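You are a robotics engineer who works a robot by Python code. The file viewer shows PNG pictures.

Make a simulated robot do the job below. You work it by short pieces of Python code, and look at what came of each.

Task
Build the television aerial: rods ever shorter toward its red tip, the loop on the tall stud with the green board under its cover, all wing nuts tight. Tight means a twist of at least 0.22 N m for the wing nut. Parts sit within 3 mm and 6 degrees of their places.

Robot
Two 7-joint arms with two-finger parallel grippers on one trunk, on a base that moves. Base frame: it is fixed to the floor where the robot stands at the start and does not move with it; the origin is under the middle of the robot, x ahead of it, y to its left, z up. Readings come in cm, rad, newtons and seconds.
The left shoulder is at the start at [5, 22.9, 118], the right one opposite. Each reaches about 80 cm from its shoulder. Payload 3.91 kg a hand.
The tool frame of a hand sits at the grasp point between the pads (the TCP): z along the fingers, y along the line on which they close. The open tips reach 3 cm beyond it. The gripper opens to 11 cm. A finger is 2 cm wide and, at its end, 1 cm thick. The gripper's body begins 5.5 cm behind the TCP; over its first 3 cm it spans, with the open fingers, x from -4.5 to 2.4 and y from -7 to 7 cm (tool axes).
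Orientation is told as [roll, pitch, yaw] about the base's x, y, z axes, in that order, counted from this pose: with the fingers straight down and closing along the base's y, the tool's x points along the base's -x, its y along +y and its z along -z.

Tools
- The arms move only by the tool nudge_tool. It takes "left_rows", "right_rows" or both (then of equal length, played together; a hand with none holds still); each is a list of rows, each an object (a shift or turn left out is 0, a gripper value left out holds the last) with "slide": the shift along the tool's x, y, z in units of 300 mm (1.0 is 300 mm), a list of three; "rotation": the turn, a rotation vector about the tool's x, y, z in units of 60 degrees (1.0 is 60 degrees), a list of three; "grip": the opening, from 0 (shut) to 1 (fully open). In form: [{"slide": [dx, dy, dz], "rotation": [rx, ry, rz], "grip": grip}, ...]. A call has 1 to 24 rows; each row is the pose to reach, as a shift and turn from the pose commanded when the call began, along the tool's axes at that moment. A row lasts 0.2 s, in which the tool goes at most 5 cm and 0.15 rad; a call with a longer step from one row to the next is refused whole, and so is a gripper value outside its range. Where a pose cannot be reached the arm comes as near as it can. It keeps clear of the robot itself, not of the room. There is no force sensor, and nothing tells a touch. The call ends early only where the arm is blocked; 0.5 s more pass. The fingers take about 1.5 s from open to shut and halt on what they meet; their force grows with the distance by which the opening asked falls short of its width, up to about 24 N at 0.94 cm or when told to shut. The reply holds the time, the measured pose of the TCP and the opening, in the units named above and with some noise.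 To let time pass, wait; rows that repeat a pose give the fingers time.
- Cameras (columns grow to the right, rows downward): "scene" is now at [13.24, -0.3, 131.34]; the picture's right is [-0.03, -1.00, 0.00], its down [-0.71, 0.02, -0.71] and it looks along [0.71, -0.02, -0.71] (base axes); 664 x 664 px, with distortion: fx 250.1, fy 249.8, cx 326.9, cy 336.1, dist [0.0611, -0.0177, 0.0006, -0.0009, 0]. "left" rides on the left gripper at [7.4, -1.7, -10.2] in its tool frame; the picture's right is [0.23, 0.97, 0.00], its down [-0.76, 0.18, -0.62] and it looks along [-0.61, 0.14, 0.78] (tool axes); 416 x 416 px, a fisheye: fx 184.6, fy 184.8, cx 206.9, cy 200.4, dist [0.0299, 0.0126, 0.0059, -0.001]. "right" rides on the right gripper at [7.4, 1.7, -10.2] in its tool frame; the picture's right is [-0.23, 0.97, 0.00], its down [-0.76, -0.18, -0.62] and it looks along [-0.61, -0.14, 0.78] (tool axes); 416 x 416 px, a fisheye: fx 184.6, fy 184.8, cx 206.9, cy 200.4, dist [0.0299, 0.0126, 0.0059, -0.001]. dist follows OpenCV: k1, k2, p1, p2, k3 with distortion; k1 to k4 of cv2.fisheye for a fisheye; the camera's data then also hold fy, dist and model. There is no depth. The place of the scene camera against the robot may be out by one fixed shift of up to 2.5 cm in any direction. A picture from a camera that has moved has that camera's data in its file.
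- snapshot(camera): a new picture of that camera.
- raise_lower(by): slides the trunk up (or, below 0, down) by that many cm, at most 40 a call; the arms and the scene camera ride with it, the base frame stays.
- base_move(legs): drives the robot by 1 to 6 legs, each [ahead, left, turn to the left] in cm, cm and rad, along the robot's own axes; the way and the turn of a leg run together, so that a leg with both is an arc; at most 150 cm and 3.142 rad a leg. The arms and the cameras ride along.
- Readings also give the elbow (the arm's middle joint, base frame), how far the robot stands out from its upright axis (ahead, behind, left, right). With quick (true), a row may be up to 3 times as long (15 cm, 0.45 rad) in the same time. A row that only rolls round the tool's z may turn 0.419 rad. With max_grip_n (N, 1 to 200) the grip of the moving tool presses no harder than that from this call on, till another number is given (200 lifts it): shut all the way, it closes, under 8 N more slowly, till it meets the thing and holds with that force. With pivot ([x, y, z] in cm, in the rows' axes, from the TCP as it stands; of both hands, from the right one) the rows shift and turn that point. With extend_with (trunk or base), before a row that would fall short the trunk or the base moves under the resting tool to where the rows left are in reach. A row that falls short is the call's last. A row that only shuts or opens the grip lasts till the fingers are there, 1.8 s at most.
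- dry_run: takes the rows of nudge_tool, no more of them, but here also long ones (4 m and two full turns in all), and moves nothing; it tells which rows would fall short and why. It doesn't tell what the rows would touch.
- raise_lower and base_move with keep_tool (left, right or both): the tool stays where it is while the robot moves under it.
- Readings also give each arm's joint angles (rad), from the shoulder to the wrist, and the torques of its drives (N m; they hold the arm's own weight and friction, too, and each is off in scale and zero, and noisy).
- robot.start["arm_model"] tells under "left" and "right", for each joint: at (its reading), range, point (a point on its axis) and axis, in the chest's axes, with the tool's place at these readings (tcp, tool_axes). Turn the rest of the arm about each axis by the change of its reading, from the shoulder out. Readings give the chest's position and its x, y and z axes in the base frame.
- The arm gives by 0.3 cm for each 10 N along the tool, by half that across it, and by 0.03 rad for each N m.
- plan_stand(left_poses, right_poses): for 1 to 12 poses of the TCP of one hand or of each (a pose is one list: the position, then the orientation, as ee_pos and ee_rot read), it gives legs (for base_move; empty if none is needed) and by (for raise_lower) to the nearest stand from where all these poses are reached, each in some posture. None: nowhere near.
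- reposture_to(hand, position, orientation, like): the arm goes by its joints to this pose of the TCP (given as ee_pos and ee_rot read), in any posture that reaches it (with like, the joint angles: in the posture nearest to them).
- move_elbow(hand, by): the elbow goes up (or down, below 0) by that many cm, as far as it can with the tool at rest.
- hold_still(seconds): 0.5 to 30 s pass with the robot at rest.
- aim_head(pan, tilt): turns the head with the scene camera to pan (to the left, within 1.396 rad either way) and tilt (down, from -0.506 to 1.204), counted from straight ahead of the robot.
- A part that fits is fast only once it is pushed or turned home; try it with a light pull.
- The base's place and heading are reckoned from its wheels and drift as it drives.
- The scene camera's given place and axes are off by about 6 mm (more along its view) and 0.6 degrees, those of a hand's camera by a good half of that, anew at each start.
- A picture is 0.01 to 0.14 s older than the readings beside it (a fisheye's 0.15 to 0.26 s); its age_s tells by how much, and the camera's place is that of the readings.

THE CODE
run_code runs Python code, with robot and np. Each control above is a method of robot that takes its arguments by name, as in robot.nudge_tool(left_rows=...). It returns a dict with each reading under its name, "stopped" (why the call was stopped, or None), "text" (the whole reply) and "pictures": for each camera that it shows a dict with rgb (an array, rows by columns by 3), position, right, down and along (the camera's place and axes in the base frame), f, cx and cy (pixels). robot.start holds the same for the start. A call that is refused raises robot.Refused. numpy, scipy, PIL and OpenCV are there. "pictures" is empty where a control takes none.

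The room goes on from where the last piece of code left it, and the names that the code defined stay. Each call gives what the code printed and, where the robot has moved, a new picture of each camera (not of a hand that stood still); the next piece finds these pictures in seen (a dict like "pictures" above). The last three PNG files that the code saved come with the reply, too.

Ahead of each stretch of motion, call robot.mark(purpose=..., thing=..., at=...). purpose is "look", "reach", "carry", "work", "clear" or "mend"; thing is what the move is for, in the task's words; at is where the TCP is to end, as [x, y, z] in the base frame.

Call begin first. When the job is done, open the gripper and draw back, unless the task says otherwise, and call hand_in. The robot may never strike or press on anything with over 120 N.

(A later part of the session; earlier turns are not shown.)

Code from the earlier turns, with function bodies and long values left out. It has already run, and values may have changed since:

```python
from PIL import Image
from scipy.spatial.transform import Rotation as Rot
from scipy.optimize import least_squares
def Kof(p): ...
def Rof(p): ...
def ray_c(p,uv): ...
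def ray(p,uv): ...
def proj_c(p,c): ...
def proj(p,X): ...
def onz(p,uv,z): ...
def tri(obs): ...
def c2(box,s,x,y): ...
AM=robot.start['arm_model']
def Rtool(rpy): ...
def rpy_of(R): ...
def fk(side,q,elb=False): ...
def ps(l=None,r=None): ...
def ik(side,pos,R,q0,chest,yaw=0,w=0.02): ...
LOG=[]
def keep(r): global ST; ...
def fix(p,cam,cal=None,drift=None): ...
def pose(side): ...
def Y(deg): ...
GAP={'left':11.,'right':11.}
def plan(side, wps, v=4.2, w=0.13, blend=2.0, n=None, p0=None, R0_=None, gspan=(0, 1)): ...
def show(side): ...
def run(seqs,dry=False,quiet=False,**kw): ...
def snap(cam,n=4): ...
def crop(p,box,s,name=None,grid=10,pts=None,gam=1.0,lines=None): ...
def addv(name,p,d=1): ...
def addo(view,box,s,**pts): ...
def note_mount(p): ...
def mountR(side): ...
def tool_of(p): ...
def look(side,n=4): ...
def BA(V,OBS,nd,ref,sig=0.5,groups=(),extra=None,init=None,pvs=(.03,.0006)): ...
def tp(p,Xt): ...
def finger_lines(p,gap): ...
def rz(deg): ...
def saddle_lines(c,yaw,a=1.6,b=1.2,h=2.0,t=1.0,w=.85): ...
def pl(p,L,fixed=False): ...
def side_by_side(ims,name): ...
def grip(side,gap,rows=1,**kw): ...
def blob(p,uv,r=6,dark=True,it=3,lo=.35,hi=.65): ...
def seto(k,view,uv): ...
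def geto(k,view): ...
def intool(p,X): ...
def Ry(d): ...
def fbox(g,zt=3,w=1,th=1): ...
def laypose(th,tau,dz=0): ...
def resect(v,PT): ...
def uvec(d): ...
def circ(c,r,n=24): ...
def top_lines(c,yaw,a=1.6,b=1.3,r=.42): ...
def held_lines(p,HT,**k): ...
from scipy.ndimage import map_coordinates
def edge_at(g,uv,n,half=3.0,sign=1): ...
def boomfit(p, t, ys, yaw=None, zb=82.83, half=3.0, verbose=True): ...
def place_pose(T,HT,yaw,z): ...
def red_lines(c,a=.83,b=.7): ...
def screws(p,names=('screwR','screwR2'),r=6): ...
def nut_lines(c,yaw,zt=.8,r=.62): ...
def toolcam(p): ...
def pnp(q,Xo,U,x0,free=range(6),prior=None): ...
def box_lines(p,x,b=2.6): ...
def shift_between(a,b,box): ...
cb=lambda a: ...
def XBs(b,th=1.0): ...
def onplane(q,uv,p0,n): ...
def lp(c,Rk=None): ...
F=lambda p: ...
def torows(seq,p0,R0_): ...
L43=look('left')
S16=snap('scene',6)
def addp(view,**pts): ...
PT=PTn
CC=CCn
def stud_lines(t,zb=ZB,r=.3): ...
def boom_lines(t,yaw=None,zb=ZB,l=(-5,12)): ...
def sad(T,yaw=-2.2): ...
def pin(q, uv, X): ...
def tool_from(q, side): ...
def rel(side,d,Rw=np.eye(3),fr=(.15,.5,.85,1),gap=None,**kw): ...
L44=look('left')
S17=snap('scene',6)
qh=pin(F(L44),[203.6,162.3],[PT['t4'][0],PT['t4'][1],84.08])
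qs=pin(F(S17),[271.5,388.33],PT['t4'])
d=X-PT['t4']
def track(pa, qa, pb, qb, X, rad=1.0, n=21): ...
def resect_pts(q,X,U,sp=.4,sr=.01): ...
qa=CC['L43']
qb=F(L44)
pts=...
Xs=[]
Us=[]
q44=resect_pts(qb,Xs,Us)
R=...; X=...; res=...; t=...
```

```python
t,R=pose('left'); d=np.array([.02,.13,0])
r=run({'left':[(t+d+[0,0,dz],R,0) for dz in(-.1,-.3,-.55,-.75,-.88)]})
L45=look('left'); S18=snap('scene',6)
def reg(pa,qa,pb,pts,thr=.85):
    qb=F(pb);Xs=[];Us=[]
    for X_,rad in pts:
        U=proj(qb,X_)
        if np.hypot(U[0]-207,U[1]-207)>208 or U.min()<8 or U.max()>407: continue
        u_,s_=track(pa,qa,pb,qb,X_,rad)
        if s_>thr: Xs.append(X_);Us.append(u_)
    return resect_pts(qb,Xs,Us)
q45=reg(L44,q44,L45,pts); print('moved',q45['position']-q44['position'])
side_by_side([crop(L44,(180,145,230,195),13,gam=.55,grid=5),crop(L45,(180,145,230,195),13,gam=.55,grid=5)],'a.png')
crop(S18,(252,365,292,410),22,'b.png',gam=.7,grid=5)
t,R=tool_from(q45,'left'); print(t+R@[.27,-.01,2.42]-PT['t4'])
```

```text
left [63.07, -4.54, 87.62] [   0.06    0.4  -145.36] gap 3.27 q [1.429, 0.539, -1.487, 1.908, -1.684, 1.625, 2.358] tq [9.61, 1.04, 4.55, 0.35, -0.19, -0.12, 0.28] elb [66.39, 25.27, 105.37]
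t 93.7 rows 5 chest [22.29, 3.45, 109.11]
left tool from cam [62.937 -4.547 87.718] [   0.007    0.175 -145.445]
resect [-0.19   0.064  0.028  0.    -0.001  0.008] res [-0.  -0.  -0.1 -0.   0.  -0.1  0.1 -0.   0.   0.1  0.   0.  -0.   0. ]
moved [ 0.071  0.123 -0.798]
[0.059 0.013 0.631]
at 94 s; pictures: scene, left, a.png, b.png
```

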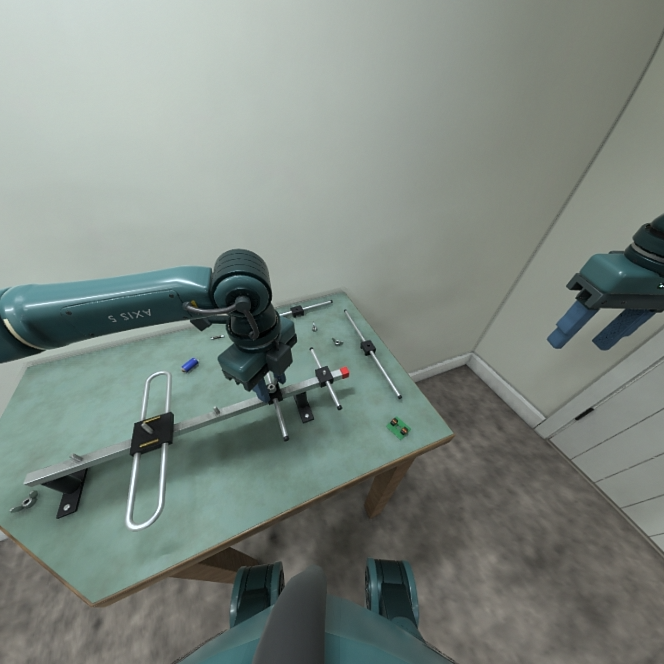

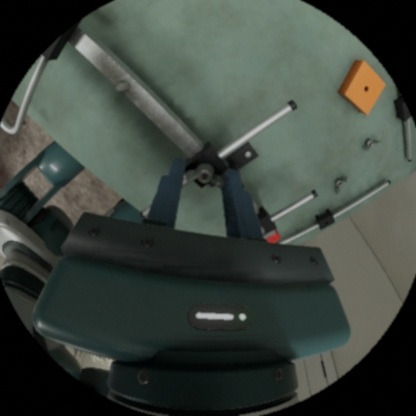

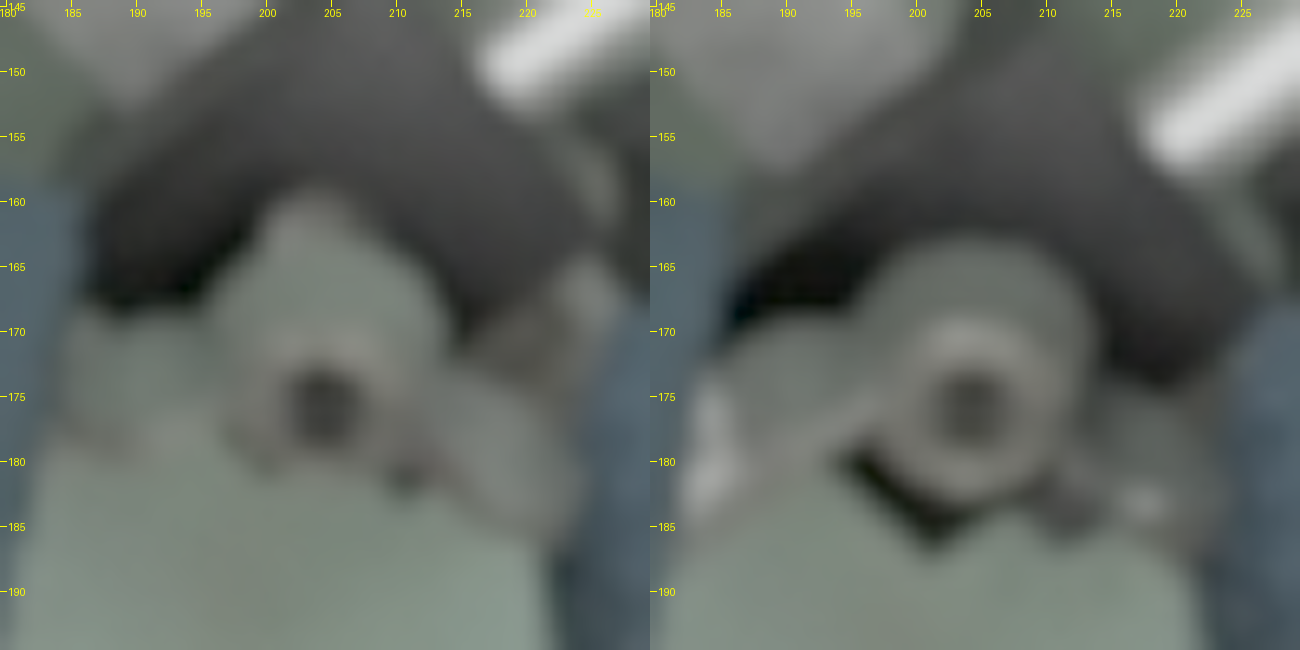

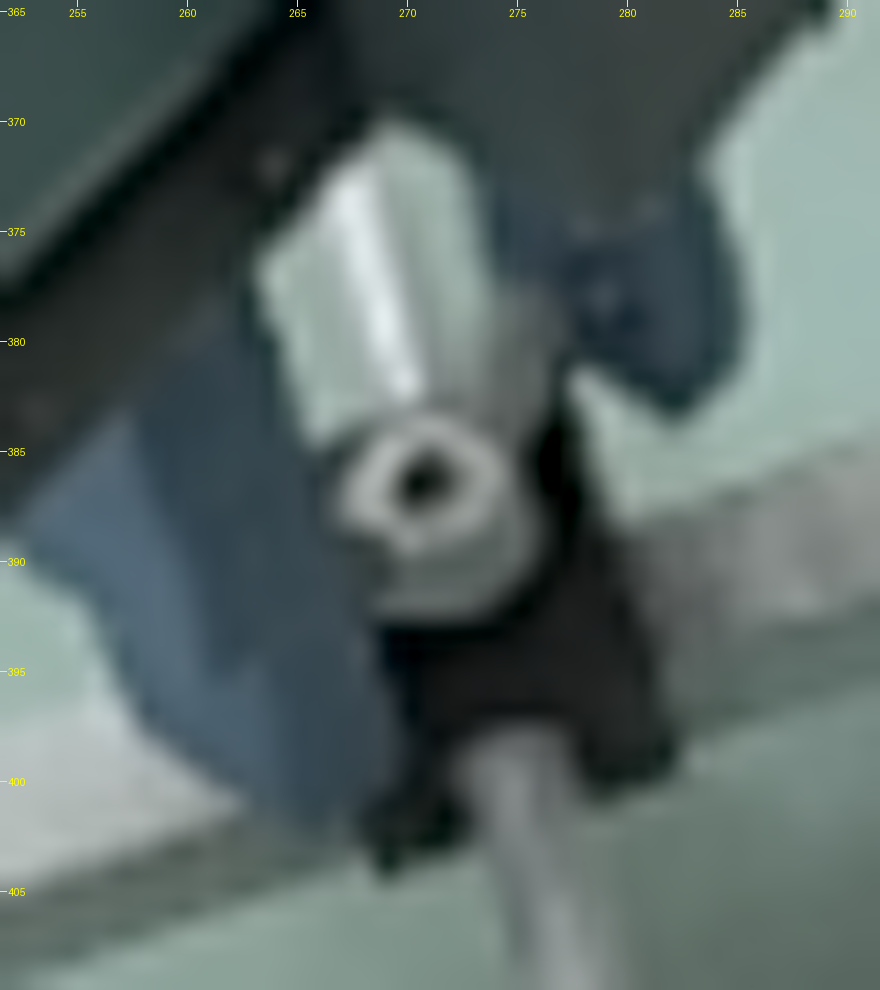

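```python
def turn(side,deg,c,dz=0,step=.28,gap=None,dxy=(0,0),**kw):
    # roll about the tool's z through the point c (tool frame); positive is clockwise from above
    t,R=pose(side); g=GAP[side] if gap is None else gap; A=np.radians(deg); T=abs(A)/step; N=int(np.ceil(T+min(2,T)))
    k=np.arange(N)+.5; sp=np.minimum(1,np.minimum(k,N-k)/min(2,N/2)); s=np.cumsum(sp)/sp.sum(); c=np.array(c,float); C=t+R@c; seq=[]
    for f in s:
        Rk=Rot.from_rotvec([0,0,-A*f]).as_matrix()@R; seq.append((C+[dxy[0]*f,dxy[1]*f,-dz*f]-Rk@c,Rk,g))
    return run({side:seq},quick=step>.145,**kw)
NC=np.array([.27,-.01,2.8])
robot.mark(purpose="work",thing="wing nut",at=[63,-4.5,87.3])
r=turn('left',125,NC,dz=.06,step=.2); L46=look('left'); S19=snap('scene',6)
side_by_side([crop(L45,(180,145,230,195),13,gam=.55,grid=5),crop(L46,(180,145,230,195),13,gam=.55,grid=5)],'a.png')
crop(S19,(252,365,292,410),22,'b.png',gam=.7,grid=5)
```

```text
left [63.15, -4.25, 87.68] [ 0.    0.17 89.78] gap 3.27 q [1.475, 0.557, -1.541, 1.913, -1.656, 1.574, 0.175] tq [11.63, 1.8, 4.47, -0.7, -0.32, 0.77, 0.13] elb [66.26, 25.63, 106.16]
t 96.6 rows 13 chest [22.27, 3.42, 109.12]
left tool from cam [62.983 -4.354 87.677] [-0.008  0.332 89.832]
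at 97 s; pictures: scene, left, a.png, b.png
```

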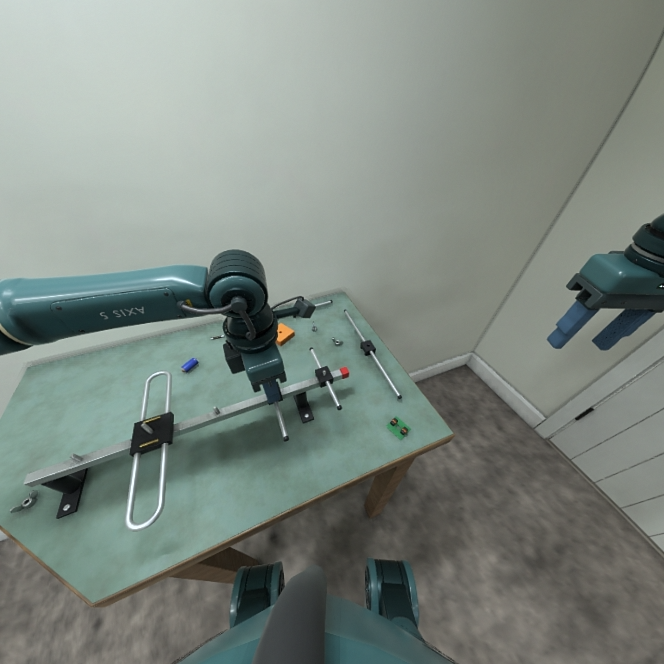

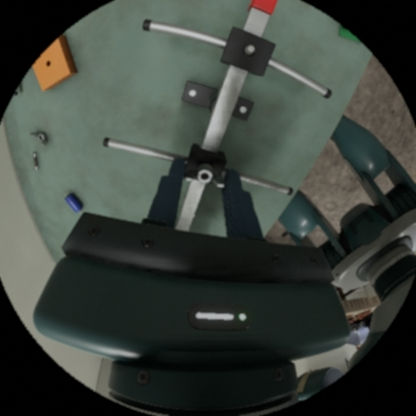

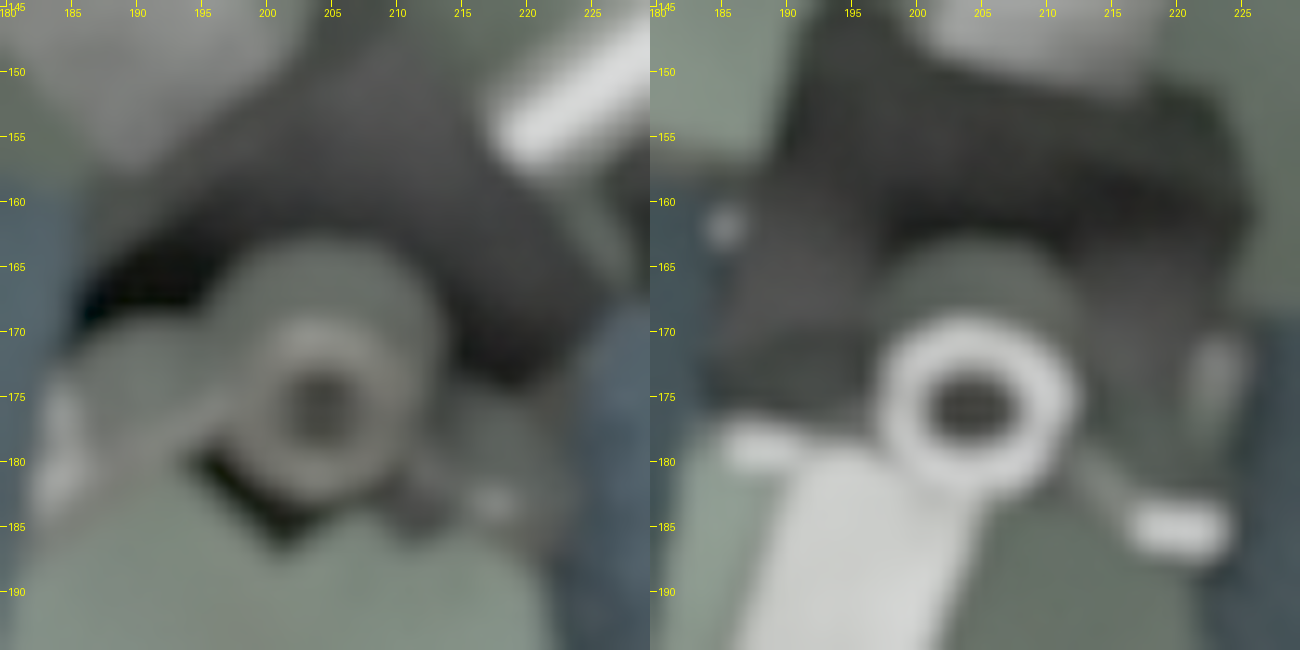

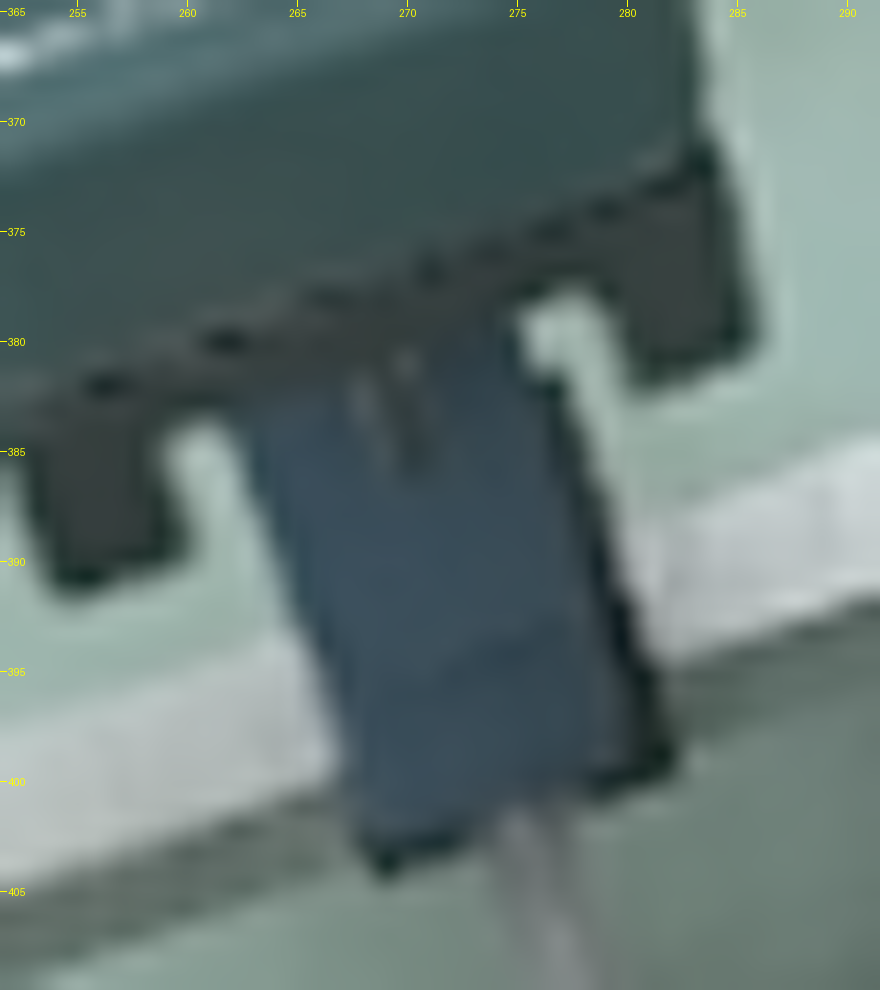

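```python
import inspect
L47=snap('left',6); S20=snap('scene',6)
a=crop(L47,(150,120,270,240),7,None,gam=.8)
b=crop(S20,(241,358,301,418),14,None,gam=.8)
side_by_side([a,b],'a.png')
Image.fromarray(S20['rgb'].astype(np.uint8)).save('b.png')
Image.fromarray(L47['rgb'].astype(np.uint8)).resize((832,832)).save('c.png')
for s in LOG[-8:]: print(s['time_s'],s['left_ee_pos'],s['left_ee_rot'],s['left_joint torques'],s['left_finger_gap'])
```

```text
82.0 [70.666, 14.128, 85.415] [0.00073, -0.00317, -0.03342] [8.38, 1.68, 5.94, 0.01, 0.09, 0.02, 0.17] 5.77
84.5 [83.521, 26.545, 82.977] [-0.00203, 0.00678, -0.19519] [10.28, 2.91, 6.1, 0.18, 0.03, 0.09, 0.26] 4.75
85.7 [83.722, 26.327, 79.132] [-0.003, -0.00232, -0.20313] [9.9, 3.21, 5.75, 0.25, 0.08, 0.01, 0.26] 4.22
86.7 [83.714, 26.328, 79.133] [-0.00276, -0.00245, -0.20329] [10.05, 3.12, 5.78, -0.03, 0.12, 0.07, 0.19] 3.27
91.1 [63.249, -4.478, 89.998] [-0.00091, 0.0055, -2.53372] [12.41, 0.35, 6.28, 0.23, 0.2, 0.1, 0.19] 3.27
92.3 [62.976, -4.746, 88.479] [0.00195, 0.00468, -2.53595] [11.18, 0.1, 5.68, 0.19, -0.01, -0.03, 0.18] 3.27
93.7 [62.937, -4.547, 87.718] [0.00012, 0.00305, -2.53849] [9.61, 1.04, 4.55, 0.35, -0.19, -0.12, 0.28] 3.27
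96.6 [62.983, -4.354, 87.677] [-0.00015, 0.00579, 1.56786] [11.63, 1.8, 4.47, -0.7, -0.32, 0.77, 0.13] 3.27
at 97 s; pictures: a.png, b.png, c.png
```

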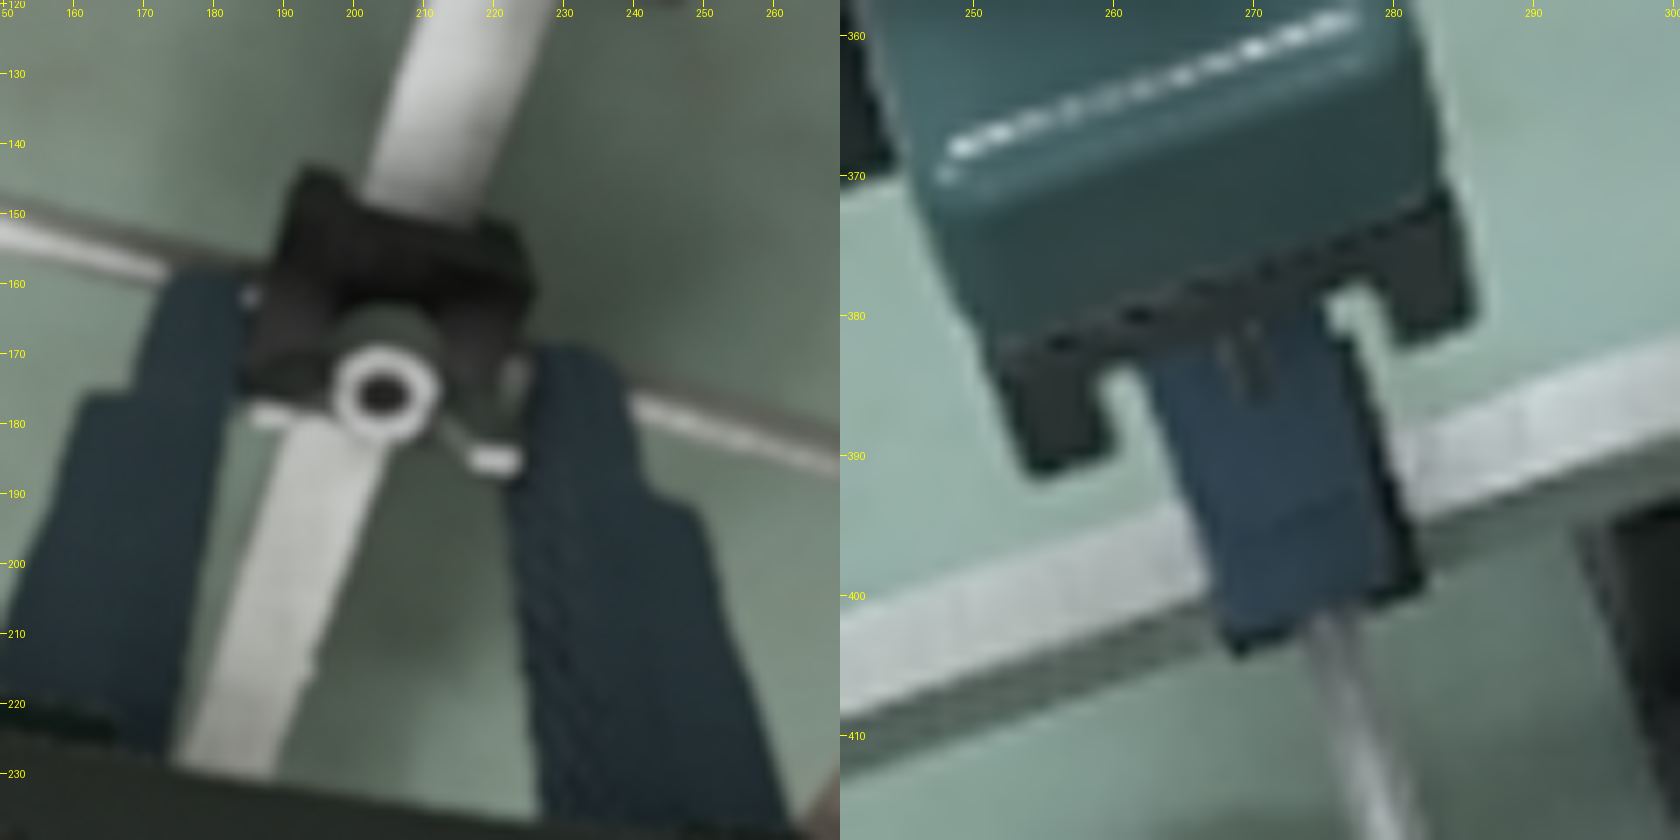

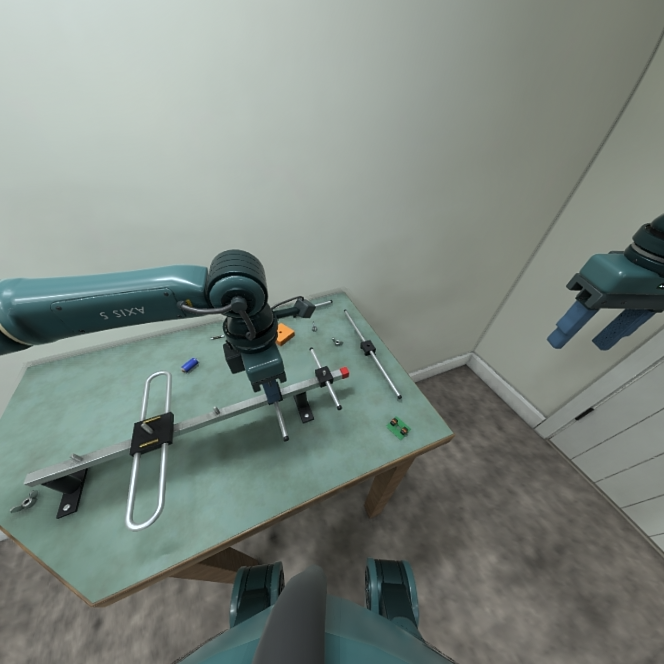

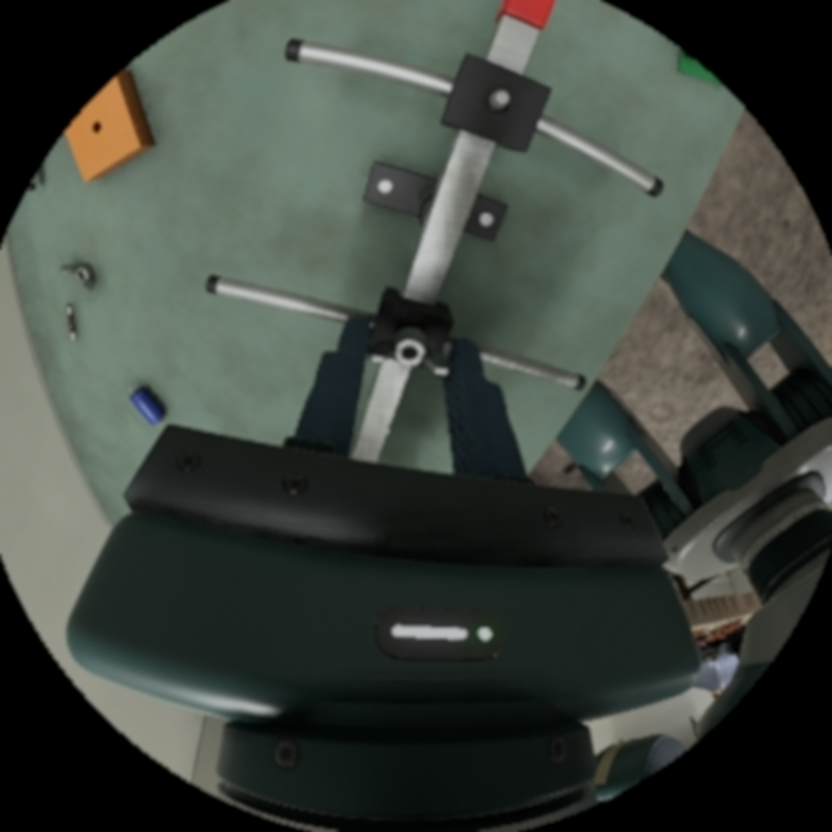

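```python
def axes_of(side,q):
    m=AM[side];R=np.eye(3);t=np.zeros(3);out=[];Rs=[]
    for i in range(7):
        a=np.array(m['axis'][i]);a=a/np.linalg.norm(a);p=np.array(m['point'][i])
        out.append((R@p+t,R@a))
        Ri=Rot.from_rotvec(a*(q[i]-m['at'][i])).as_matrix()
        t=t+R@(p-Ri@p);R=R@Ri; Rs.append((R.copy(),t.copy()))
    return out,Rs,R@np.array(m['tcp'])+t
def jac(side,s):
    ax,Rs,tcp=axes_of(side,s[side+'_joint angles']); C=np.array(s['chest axes']).T
    return np.array([np.r_[C@np.cross(a,(tcp-p)/100),C@a] for p,a in ax])  # 7x6
J=jac('left',ST); print(J.round(3))
def greg(side,s):
    # gravity regressor: per link mass moment (3) + mass
    ax,Rs,tcp=axes_of(side,s[side+'_joint angles']); g=np.array([0,0,9.81]); A=np.zeros((7,28)); m=AM[side]
    for k in range(7):
        R,t=Rs[k]; o=(R@np.array(m['point'][k])+t)/100
        for i in range(k+1):
            p,a=ax[i]; A[i,4*k]=a@np.cross(o-p/100,g)
            for j in range(3): A[i,4*k+1+j]=a@np.cross(R[:,j],g)
    return A
for s in LOG: print(s['time_s'],np.round(s['left_ee_pos'],1),s['left_joint torques'],s['left_finger_gap'])
```

```text
[[ 0.198 -0.083  0.357 -0.384 -0.924 -0.   ]
 [ 0.275  0.293 -0.013  0.088 -0.037  0.995]
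 [ 0.057 -0.189  0.309 -0.983 -0.164  0.081]
 [-0.3    0.017  0.025 -0.083  0.008 -0.997]
 [-0.187  0.034 -0.     0.177  0.984 -0.007]
 [ 0.034  0.187 -0.001  0.984 -0.177  0.002]
 [-0.    -0.     0.    -0.001  0.004  1.   ]]
1.9 [ 58.6  18.2 109. ] [10.19, 0.74, 5.39, -1.12, 0.14, 0.07, 0.19] 11.0
3.6 [ 58.7  18.3 100. ] [9.58, -0.14, 5.21, -1.49, 0.04, 0.03, 0.14] 11.0
6.1 [75.6 33.5 90.7] [13.56, 1.35, 5.91, 0.32, 0.11, 0.08, 0.25] 5.2
7.4 [75.9 34.5 83.4] [13.62, 2.08, 5.65, 0.1, 0.07, 0.1, 0.19] 4.68
8.8 [76.3 34.5 79.4] [13.24, 2.07, 5.48, 0.35, 0.13, 0.09, 0.23] 4.27
9.6 [76.3 34.5 79.5] [13.33, 1.99, 5.45, 0.3, 0.14, 0.08, 0.19] 2.5
12.9 [63.8 -2.6 91. ] [12.49, -0.07, 6.35, -0.31, 0.11, 0.0, 0.22] 0.72
16.2 [73.8  0.8 89.4] [15.87, -0.37, 5.01, 1.63, 0.7, -0.03, 0.19] 0.72
19.7 [77.4  5.7 79. ] [14.7, 0.87, 4.51, 0.41, -0.07, 0.09, 0.21] 0.71
20.4 [77.5  5.7 79. ] [13.55, -0.16, 3.94, 0.48, 0.27, 0.43, 0.19] 4.14
21.9 [75.5  3.1 79. ] [13.83, -0.2, 4.57, 0.37, 0.19, 0.04, 0.23] 2.57
22.7 [75.4  2.9 79. ] [13.59, 0.14, 4.45, 0.49, 0.08, -0.1, 0.21] 0.62
23.8 [75.5  3.  81.8] [15.38, -0.53, 5.41, 0.11, 0.11, 0.11, 0.25] 0.62
26.3 [66.4 -8.9 89.4] [14.18, -0.11, 5.51, 0.18, 0.06, 0.15, 0.18] 0.62
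27.8 [ 66.  -14.6  87.6] [13.41, 0.25, 5.24, 0.37, 0.11, 0.02, 0.25] 0.62
29.7 [ 66.1 -14.4  85.3] [12.67, -0.65, 4.74, 0.89, 0.58, 0.26, 0.24] 0.62
30.5 [ 66.  -14.3  85.3] [12.96, -0.15, 5.28, -0.06, 0.13, 0.06, 0.17] 2.85
34.5 [79.7 38.4 88. ] [14.85, 1.51, 4.65, 0.19, 0.02, 0.02, 0.25] 2.85
38.4 [79.7 38.2 88. ] [6.57, 1.85, 6.14, -0.43, 0.14, 0.07, 0.19] 2.85
40.5 [84.7 39.2 79. ] [7.73, 3.34, 5.33, -0.64, 0.11, -0.41, 0.23] 2.84
41.3 [84.7 39.1 79. ] [7.45, 4.09, 4.55, -0.71, 0.0, 0.15, 0.21] 0.64
45.0 [67.1  0.6 89.3] [11.04, 0.43, 6.14, 0.25, 0.15, -0.05, 0.22] 0.64
46.5 [66.5 -4.6 87.8] [12.0, 0.29, 6.28, 0.2, 0.16, -0.06, 0.16] 0.64
48.1 [66.4 -4.7 85.2] [11.94, 0.84, 5.66, -0.64, -0.59, 0.04, 0.21] 0.64
48.9 [66.7 -4.6 85.1] [12.12, 0.02, 6.0, 0.76, 0.06, 0.06, 0.25] 2.83
53.2 [90.2 24.5 84.5] [12.19, 1.75, 5.35, 0.26, 0.19, 0.11, 0.18] 6.23
54.5 [90.4 24.6 79. ] [12.56, 2.47, 4.82, -0.03, 0.03, -0.03, 0.25] 5.83
55.6 [90.4 24.6 79. ] [12.8, 3.29, 4.85, 0.23, 0.19, 0.03, 0.18] 4.29
56.7 [89.9 24.3 82.2] [13.05, 2.5, 5.36, -0.17, 0.19, 0.09, 0.15] 4.29
60.5 [68.  19.9 90.6] [6.46, 1.44, 5.69, -0.42, 0.19, 0.14, 0.27] 4.29
62.2 [68.  14.4 88.6] [8.01, 1.34, 5.52, 0.11, 0.03, -0.01, 0.25] 4.29
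63.9 [68.  14.1 88.3] [6.62, 1.22, 4.58, 0.22, -0.18, -0.36, 0.32] 4.27
65.3 [67.6 14.  88.9] [7.53, 1.55, 5.52, 0.25, -0.04, 0.09, 0.21] 4.27
66.6 [67.3 14.1 88.2] [5.56, 0.1, 3.85, 0.04, 0.09, -0.45, 0.27] 4.23
69.6 [83.  18.2 79.5] [9.58, 2.41, 6.3, 0.34, -0.26, -0.06, 0.21] 4.23
70.3 [82.9 18.3 79.3] [8.64, 2.88, 5.59, 0.75, -0.04, -0.17, 0.15] 4.23
71.1 [83.  18.3 79.3] [8.43, 0.29, 5.41, 1.04, 0.1, -0.55, 0.23] 5.75
72.8 [86.3 17.9 79.1] [13.1, 2.37, 5.61, 0.39, 0.08, 0.12, 0.23] 5.81
73.9 [86.3 17.9 79.2] [12.61, 2.48, 5.66, -0.02, 0.12, 0.06, 0.21] 4.27
76.7 [72.1 19.  90.6] [7.64, 1.43, 5.87, -0.39, 0.25, 0.04, 0.15] 4.27
78.1 [70.7 14.2 89.3] [8.67, 0.71, 5.94, -0.1, 0.05, -0.03, 0.25] 4.27
79.4 [70.7 14.  88.5] [8.74, 1.56, 5.93, -0.05, 0.15, -0.18, 0.28] 4.27
81.3 [70.7 14.1 85.4] [9.01, 1.43, 5.93, 0.39, 0.21, 0.15, 0.27] 4.27
82.0 [70.7 14.1 85.4] [8.38, 1.68, 5.94, 0.01, 0.09, 0.02, 0.17] 5.77
84.5 [83.5 26.5 83. ] [10.28, 2.91, 6.1, 0.18, 0.03, 0.09, 0.26] 4.75
85.7 [83.7 26.3 79.1] [9.9, 3.21, 5.75, 0.25, 0.08, 0.01, 0.26] 4.22
86.7 [83.7 26.3 79.1] [10.05, 3.12, 5.78, -0.03, 0.12, 0.07, 0.19] 3.27
91.1 [63.2 -4.5 90. ] [12.41, 0.35, 6.28, 0.23, 0.2, 0.1, 0.19] 3.27
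92.3 [63.  -4.7 88.5] [11.18, 0.1, 5.68, 0.19, -0.01, -0.03, 0.18] 3.27
93.7 [62.9 -4.5 87.7] [9.61, 1.04, 4.55, 0.35, -0.19, -0.12, 0.28] 3.27
96.6 [63.  -4.4 87.7] [11.63, 1.8, 4.47, -0.7, -0.32, 0.77, 0.13] 3.27
at 97 s; pictures: none, as the robot has not moved
```

```python
def wrench(side,s=None,base=None,lever=2.8):
    s=s or ST; J=jac(side,s); tq=np.array(s[side+'_joint torques'])
    b=base or {'left':(.12,.05,.205),'right':(0,0,-.05)}[side]
    r=np.array([0,0,-lever/100]); A=np.array([J[i,:3]+np.cross(J[i,3:],r) for i in (4,5)])[:,:2]
    F=np.linalg.solve(A,-(tq[4:6]-np.array(b[:2]))); print(side,'lateral F',F.round(1),'twist',round(tq[6]-b[2],2),'tq',tq)
    return F,tq[6]-b[2]
wrench('left')
robot.mark(purpose='work',thing='wing nut on the fourth stud',at=[62.7,-4.7,87.6])
r=turn('left',170,NC,dz=.08,dxy=(-.05,-.055))
wrench('left')
L48=look('left',6); S21=snap('scene',6)
a=crop(L48,(150,120,270,240),7,None,gam=.8)
b=crop(S21,(241,358,301,418),14,None,gam=.8)
side_by_side([a,b],'a.png'); print(blob(L48,(204.4,175.8),4))
```

```text
left lateral F [-2.6 -2.9] twist -0.07 tq [11.63  1.8   4.47 -0.7  -0.32  0.77  0.13]
left [63.23, -4.63, 87.53] [ -0.06   0.57 -80.1 ] gap 3.27 q [1.518, 0.534, -1.592, 1.89, -1.623, 1.55, -2.789] tq [10.4, -0.61, 4.43, -0.31, 0.05, -0.21, 0.14] elb [66.68, 24.78, 107.25]
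t 99.6 rows 13 chest [22.36, 3.39, 108.95]
left lateral F [-0.1  1.2] twist -0.06 tq [10.4  -0.61  4.43 -0.31  0.05 -0.21  0.14]
left tool from cam [63.092 -4.576 87.487] [ -0.033   0.565 -80.114]
[204.267 175.73 ]
at 100 s; pictures: scene, left, a.png
```

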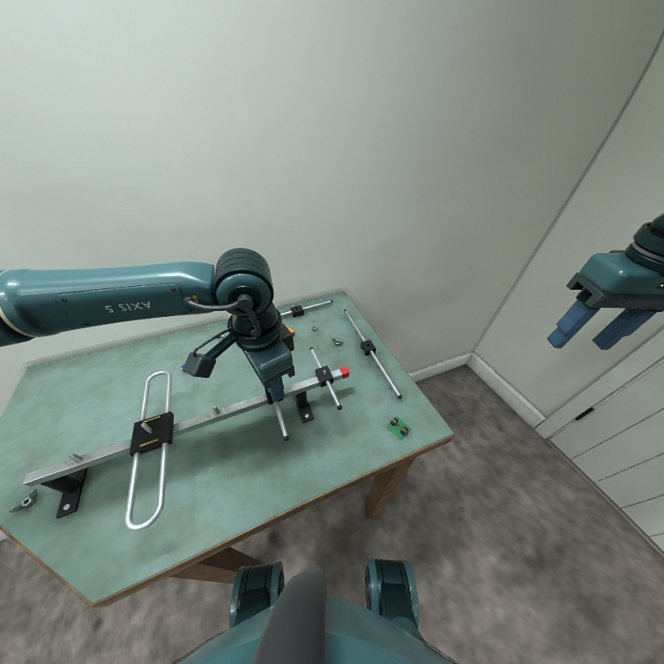

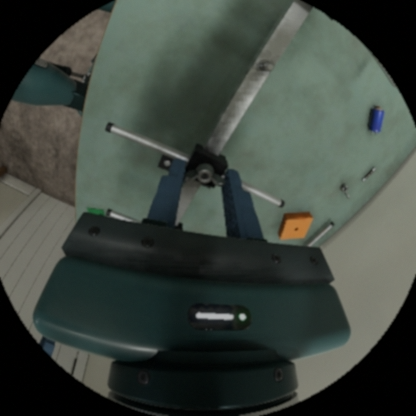

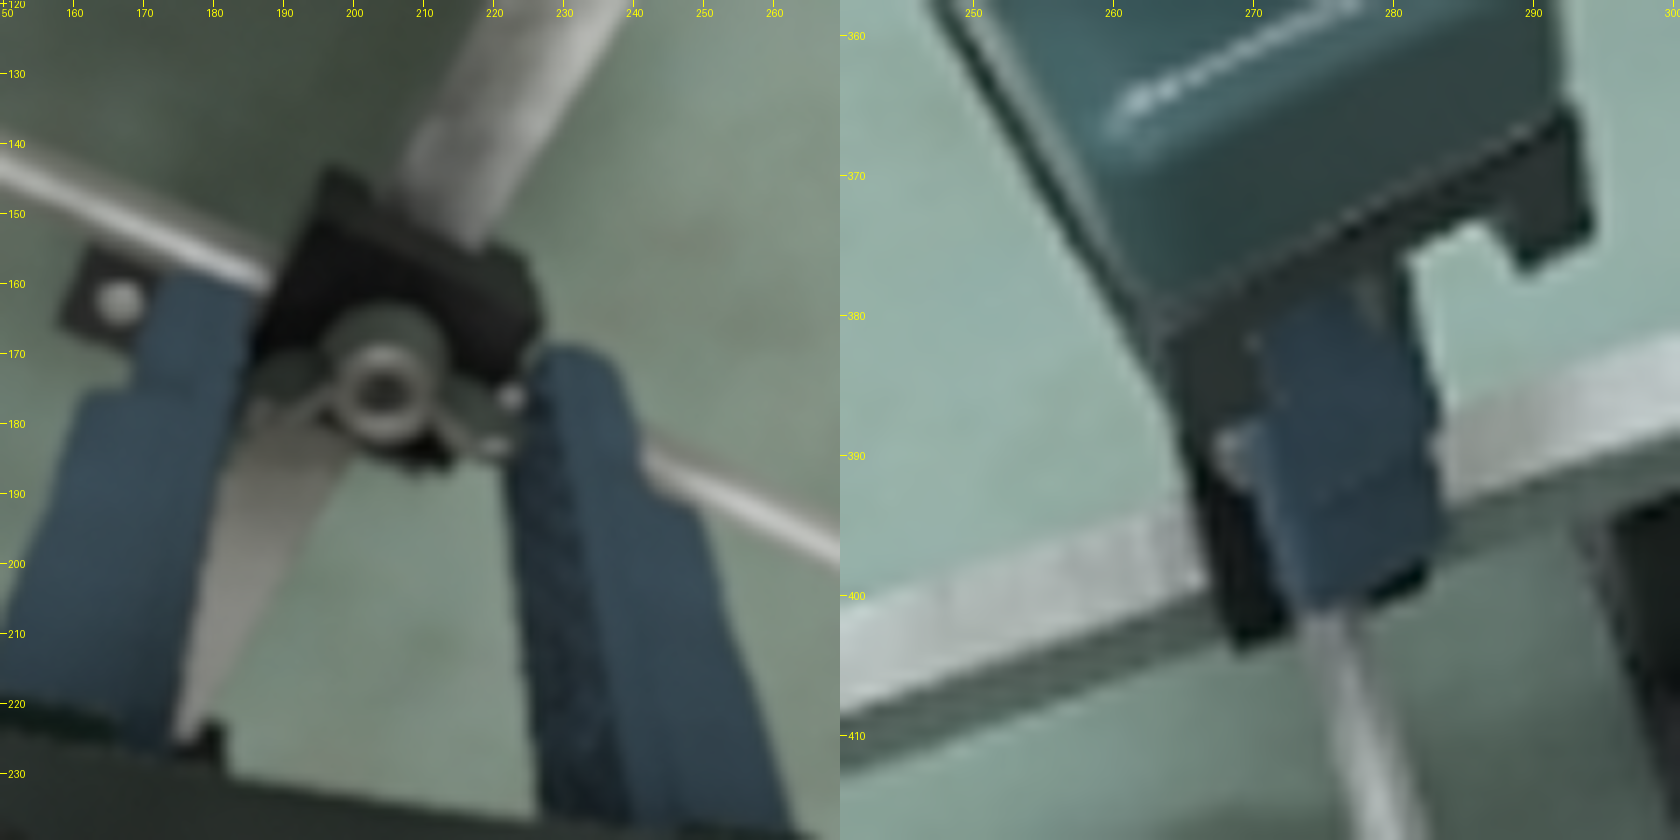

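```python
for s in LOG[-4:]:
    p,R=fk('left',s['left_joint angles']); print(s['time_s'],p,p+R@NC,s['chest position'],s['left_ee_pos'])
a=crop(L47,(175,135,240,200),12,None,gam=.55)
b=crop(L48,(175,135,240,200),12,None,gam=.55)
side_by_side([a,b],'a.png')
```

```text
92.3 [ 40.596   8.088 -20.674] [ 40.743   8.328 -23.473] [22.32, 3.44, 109.1] [62.976, -4.746, 88.479]
93.7 [ 40.58    8.276 -21.459] [ 40.721   8.52  -24.258] [22.29, 3.45, 109.11] [62.937, -4.547, 87.718]
96.6 [ 40.683   8.638 -21.5  ] [ 40.802   8.381 -24.299] [22.27, 3.42, 109.12] [62.983, -4.354, 87.677]
99.6 [ 40.81    8.248 -21.562] [ 40.634   8.496 -24.359] [22.36, 3.39, 108.95] [63.092, -4.576, 87.487]
at 100 s; pictures: a.png
```

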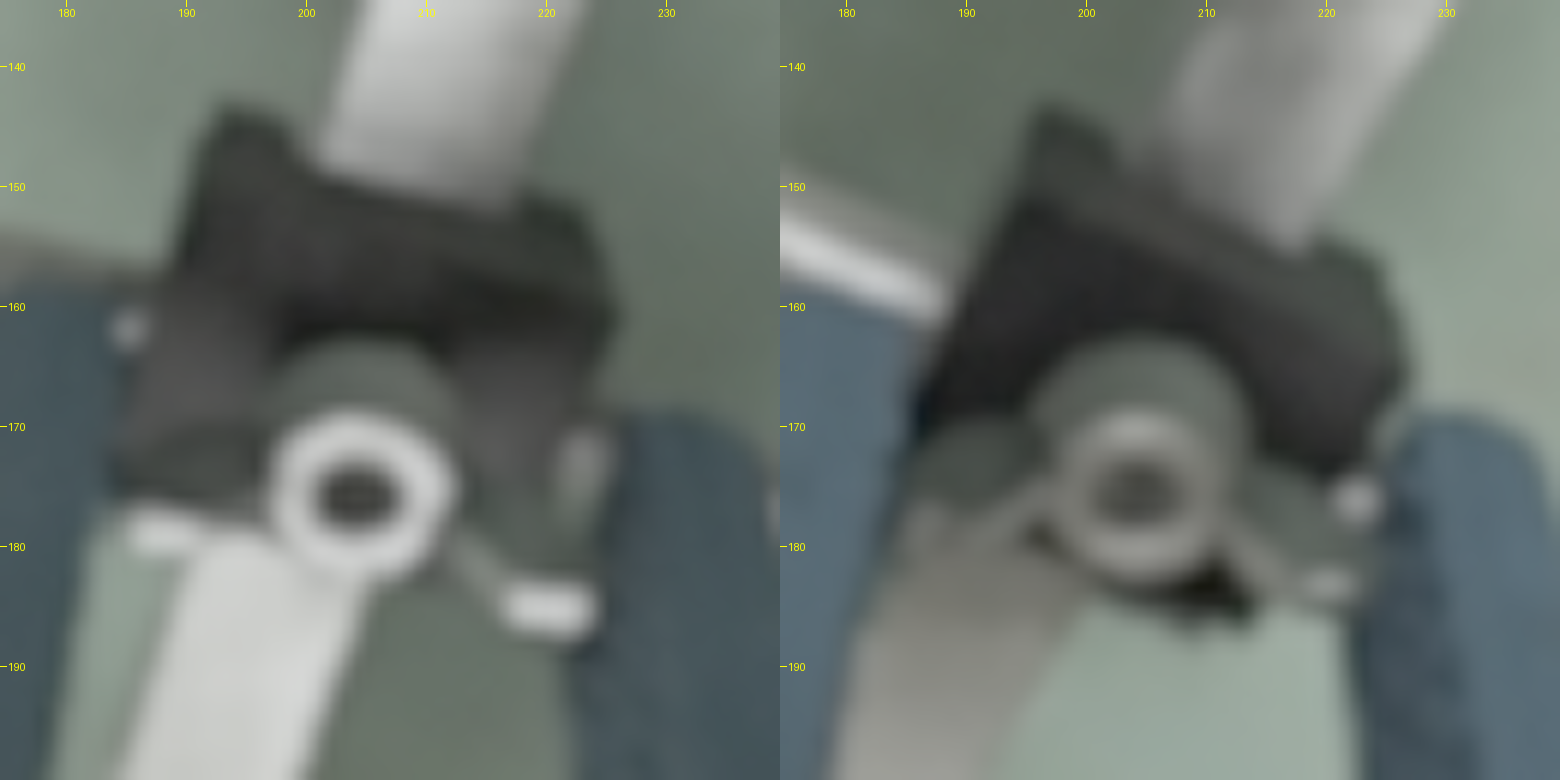

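```python
def ease(N):
    k=np.arange(N)+.5; sp=np.minimum(1,np.minimum(k,N-k)/min(1.6,N/2)); return np.cumsum(sp)/sp.sum()
def rolls(a0,a1,step,g,s0=(0,0,0),s1=(0,0,0)):
    # rows rolling about the tool's z from a0 to a1 (deg, + is clockwise from above), slide from s0 to s1 (cm, tool axes at the call's start)
    T=abs(np.radians(a1-a0))/step; N=int(np.ceil(T+min(1.7,T))); s0=np.array(s0,float); s1=np.array(s1,float)
    return [{'slide':((s0+(s1-s0)*f)/30).tolist(),'rotation':[0,0,float((a0+(a1-a0)*f)/60)],'grip':float(g/11)} for f in ease(N)]
def go(side,rows,**kw):
    r=keep(robot.nudge_tool(**{side+'_rows':rows},**kw)); GAP[side]=rows[-1]['grip']*11; show(side); p,R=fk(side,ST[side+'_joint angles']); print('t',ST['time_s'],'fk',p.round(3),'rows',len(rows)); return r
def regrip_rows(rew=180,s=(0,0,0),g=4.3,step=.4):
    z=[{'slide':[0,0,0],'rotation':[0,0,0],'grip':g/11}]; w=rolls(0,-rew,step,g,(0,0,0),s); return z+w+[dict(w[-1],grip=0.)]
rows=regrip_rows(180,(.27,-.01,-.1))
print([round(x['rotation'][2]*60) for x in rows])
r=go('left',rows[:-1],quick=True); wrench('left')
L49=look('left',6); S22=snap('scene',6)
a=crop(L49,(165,125,250,210),10,None,gam=.6)
b=crop(S22,(241,358,301,418),14,None,gam=.8)
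side_by_side([a,b],'a.png')
```

```text
[0, -7, -26, -48, -69, -90, -111, -132, -154, -173, -180, -180]
left [63.3, -4.41, 87.56] [ -0.11  -0.63 100.38] gap 4.3 q [1.503, 0.543, -1.553, 1.902, -1.628, 1.583, 0.36] tq [11.4, 0.71, 6.3, -0.08, 0.19, -0.04, 0.15] elb [66.67, 25.26, 106.6]
t 102.5 fk [ 40.688   8.462 -20.878] rows 11
left lateral F [0.4 0.3] twist -0.05 tq [11.4   0.71  6.3  -0.08  0.19 -0.04  0.15]
left tool from cam [63.114 -4.499 87.615] [ -0.094  -0.523 100.225]
at 102 s; pictures: scene, left, a.png
```

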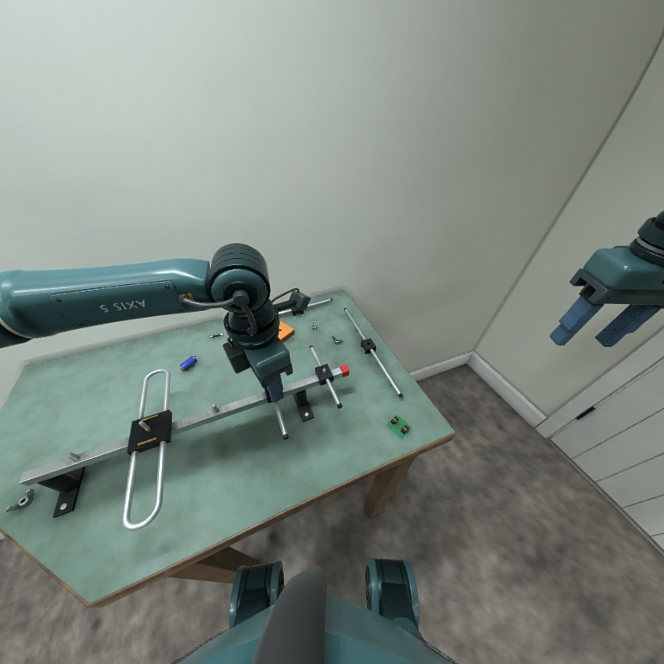

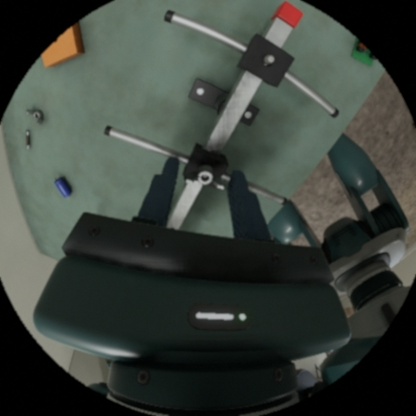

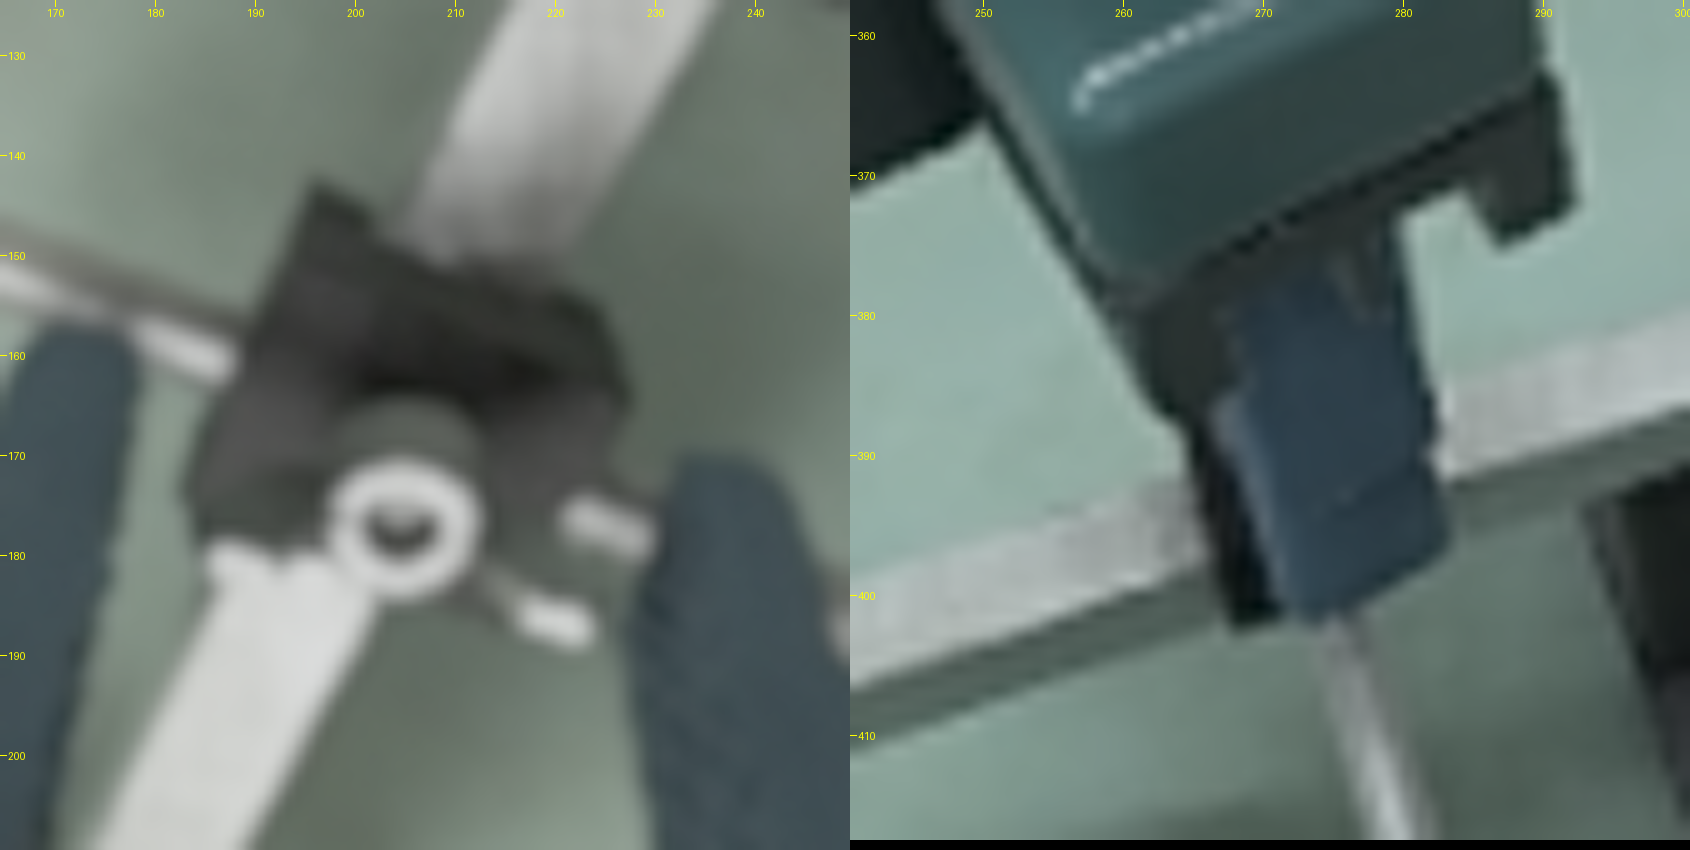

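```python
print(blob(L49,(204.8,177.2),4), ST['chest position'])
rows=[{'slide':[0,0,0],'rotation':[0,0,0],'grip':0.}]+rolls(0,90,.3,0,(0,0,0),(0,0,.03))
r=go('left',rows,max_grip_n=16); wrench('left')
L50=look('left',6); S23=snap('scene',6)
a=crop(L50,(165,125,250,210),10,None,gam=.6)
b=crop(S23,(241,358,301,418),14,None,gam=.8)
side_by_side([a,b],'a.png')
```

```text
[204.554 178.054] [22.31, 3.33, 108.43]
left [63.27, -4.43, 87.55] [0.57 0.   9.91] gap 3.28 q [1.504, 0.539, -1.574, 1.895, -1.634, 1.564, -1.22] tq [11.55, 0.27, 6.37, 0.49, 0.1, -0.34, 0.23] elb [66.72, 25.45, 107.23]
t 105.2 fk [ 40.793   8.391 -21.502] rows 8
left lateral F [0.2 1.8] twist 0.03 tq [11.55  0.27  6.37  0.49  0.1  -0.34  0.23]
left tool from cam [63.164 -4.44  87.533] [ 0.652 -0.019  9.97 ]
at 105 s; pictures: scene, left, a.png
```

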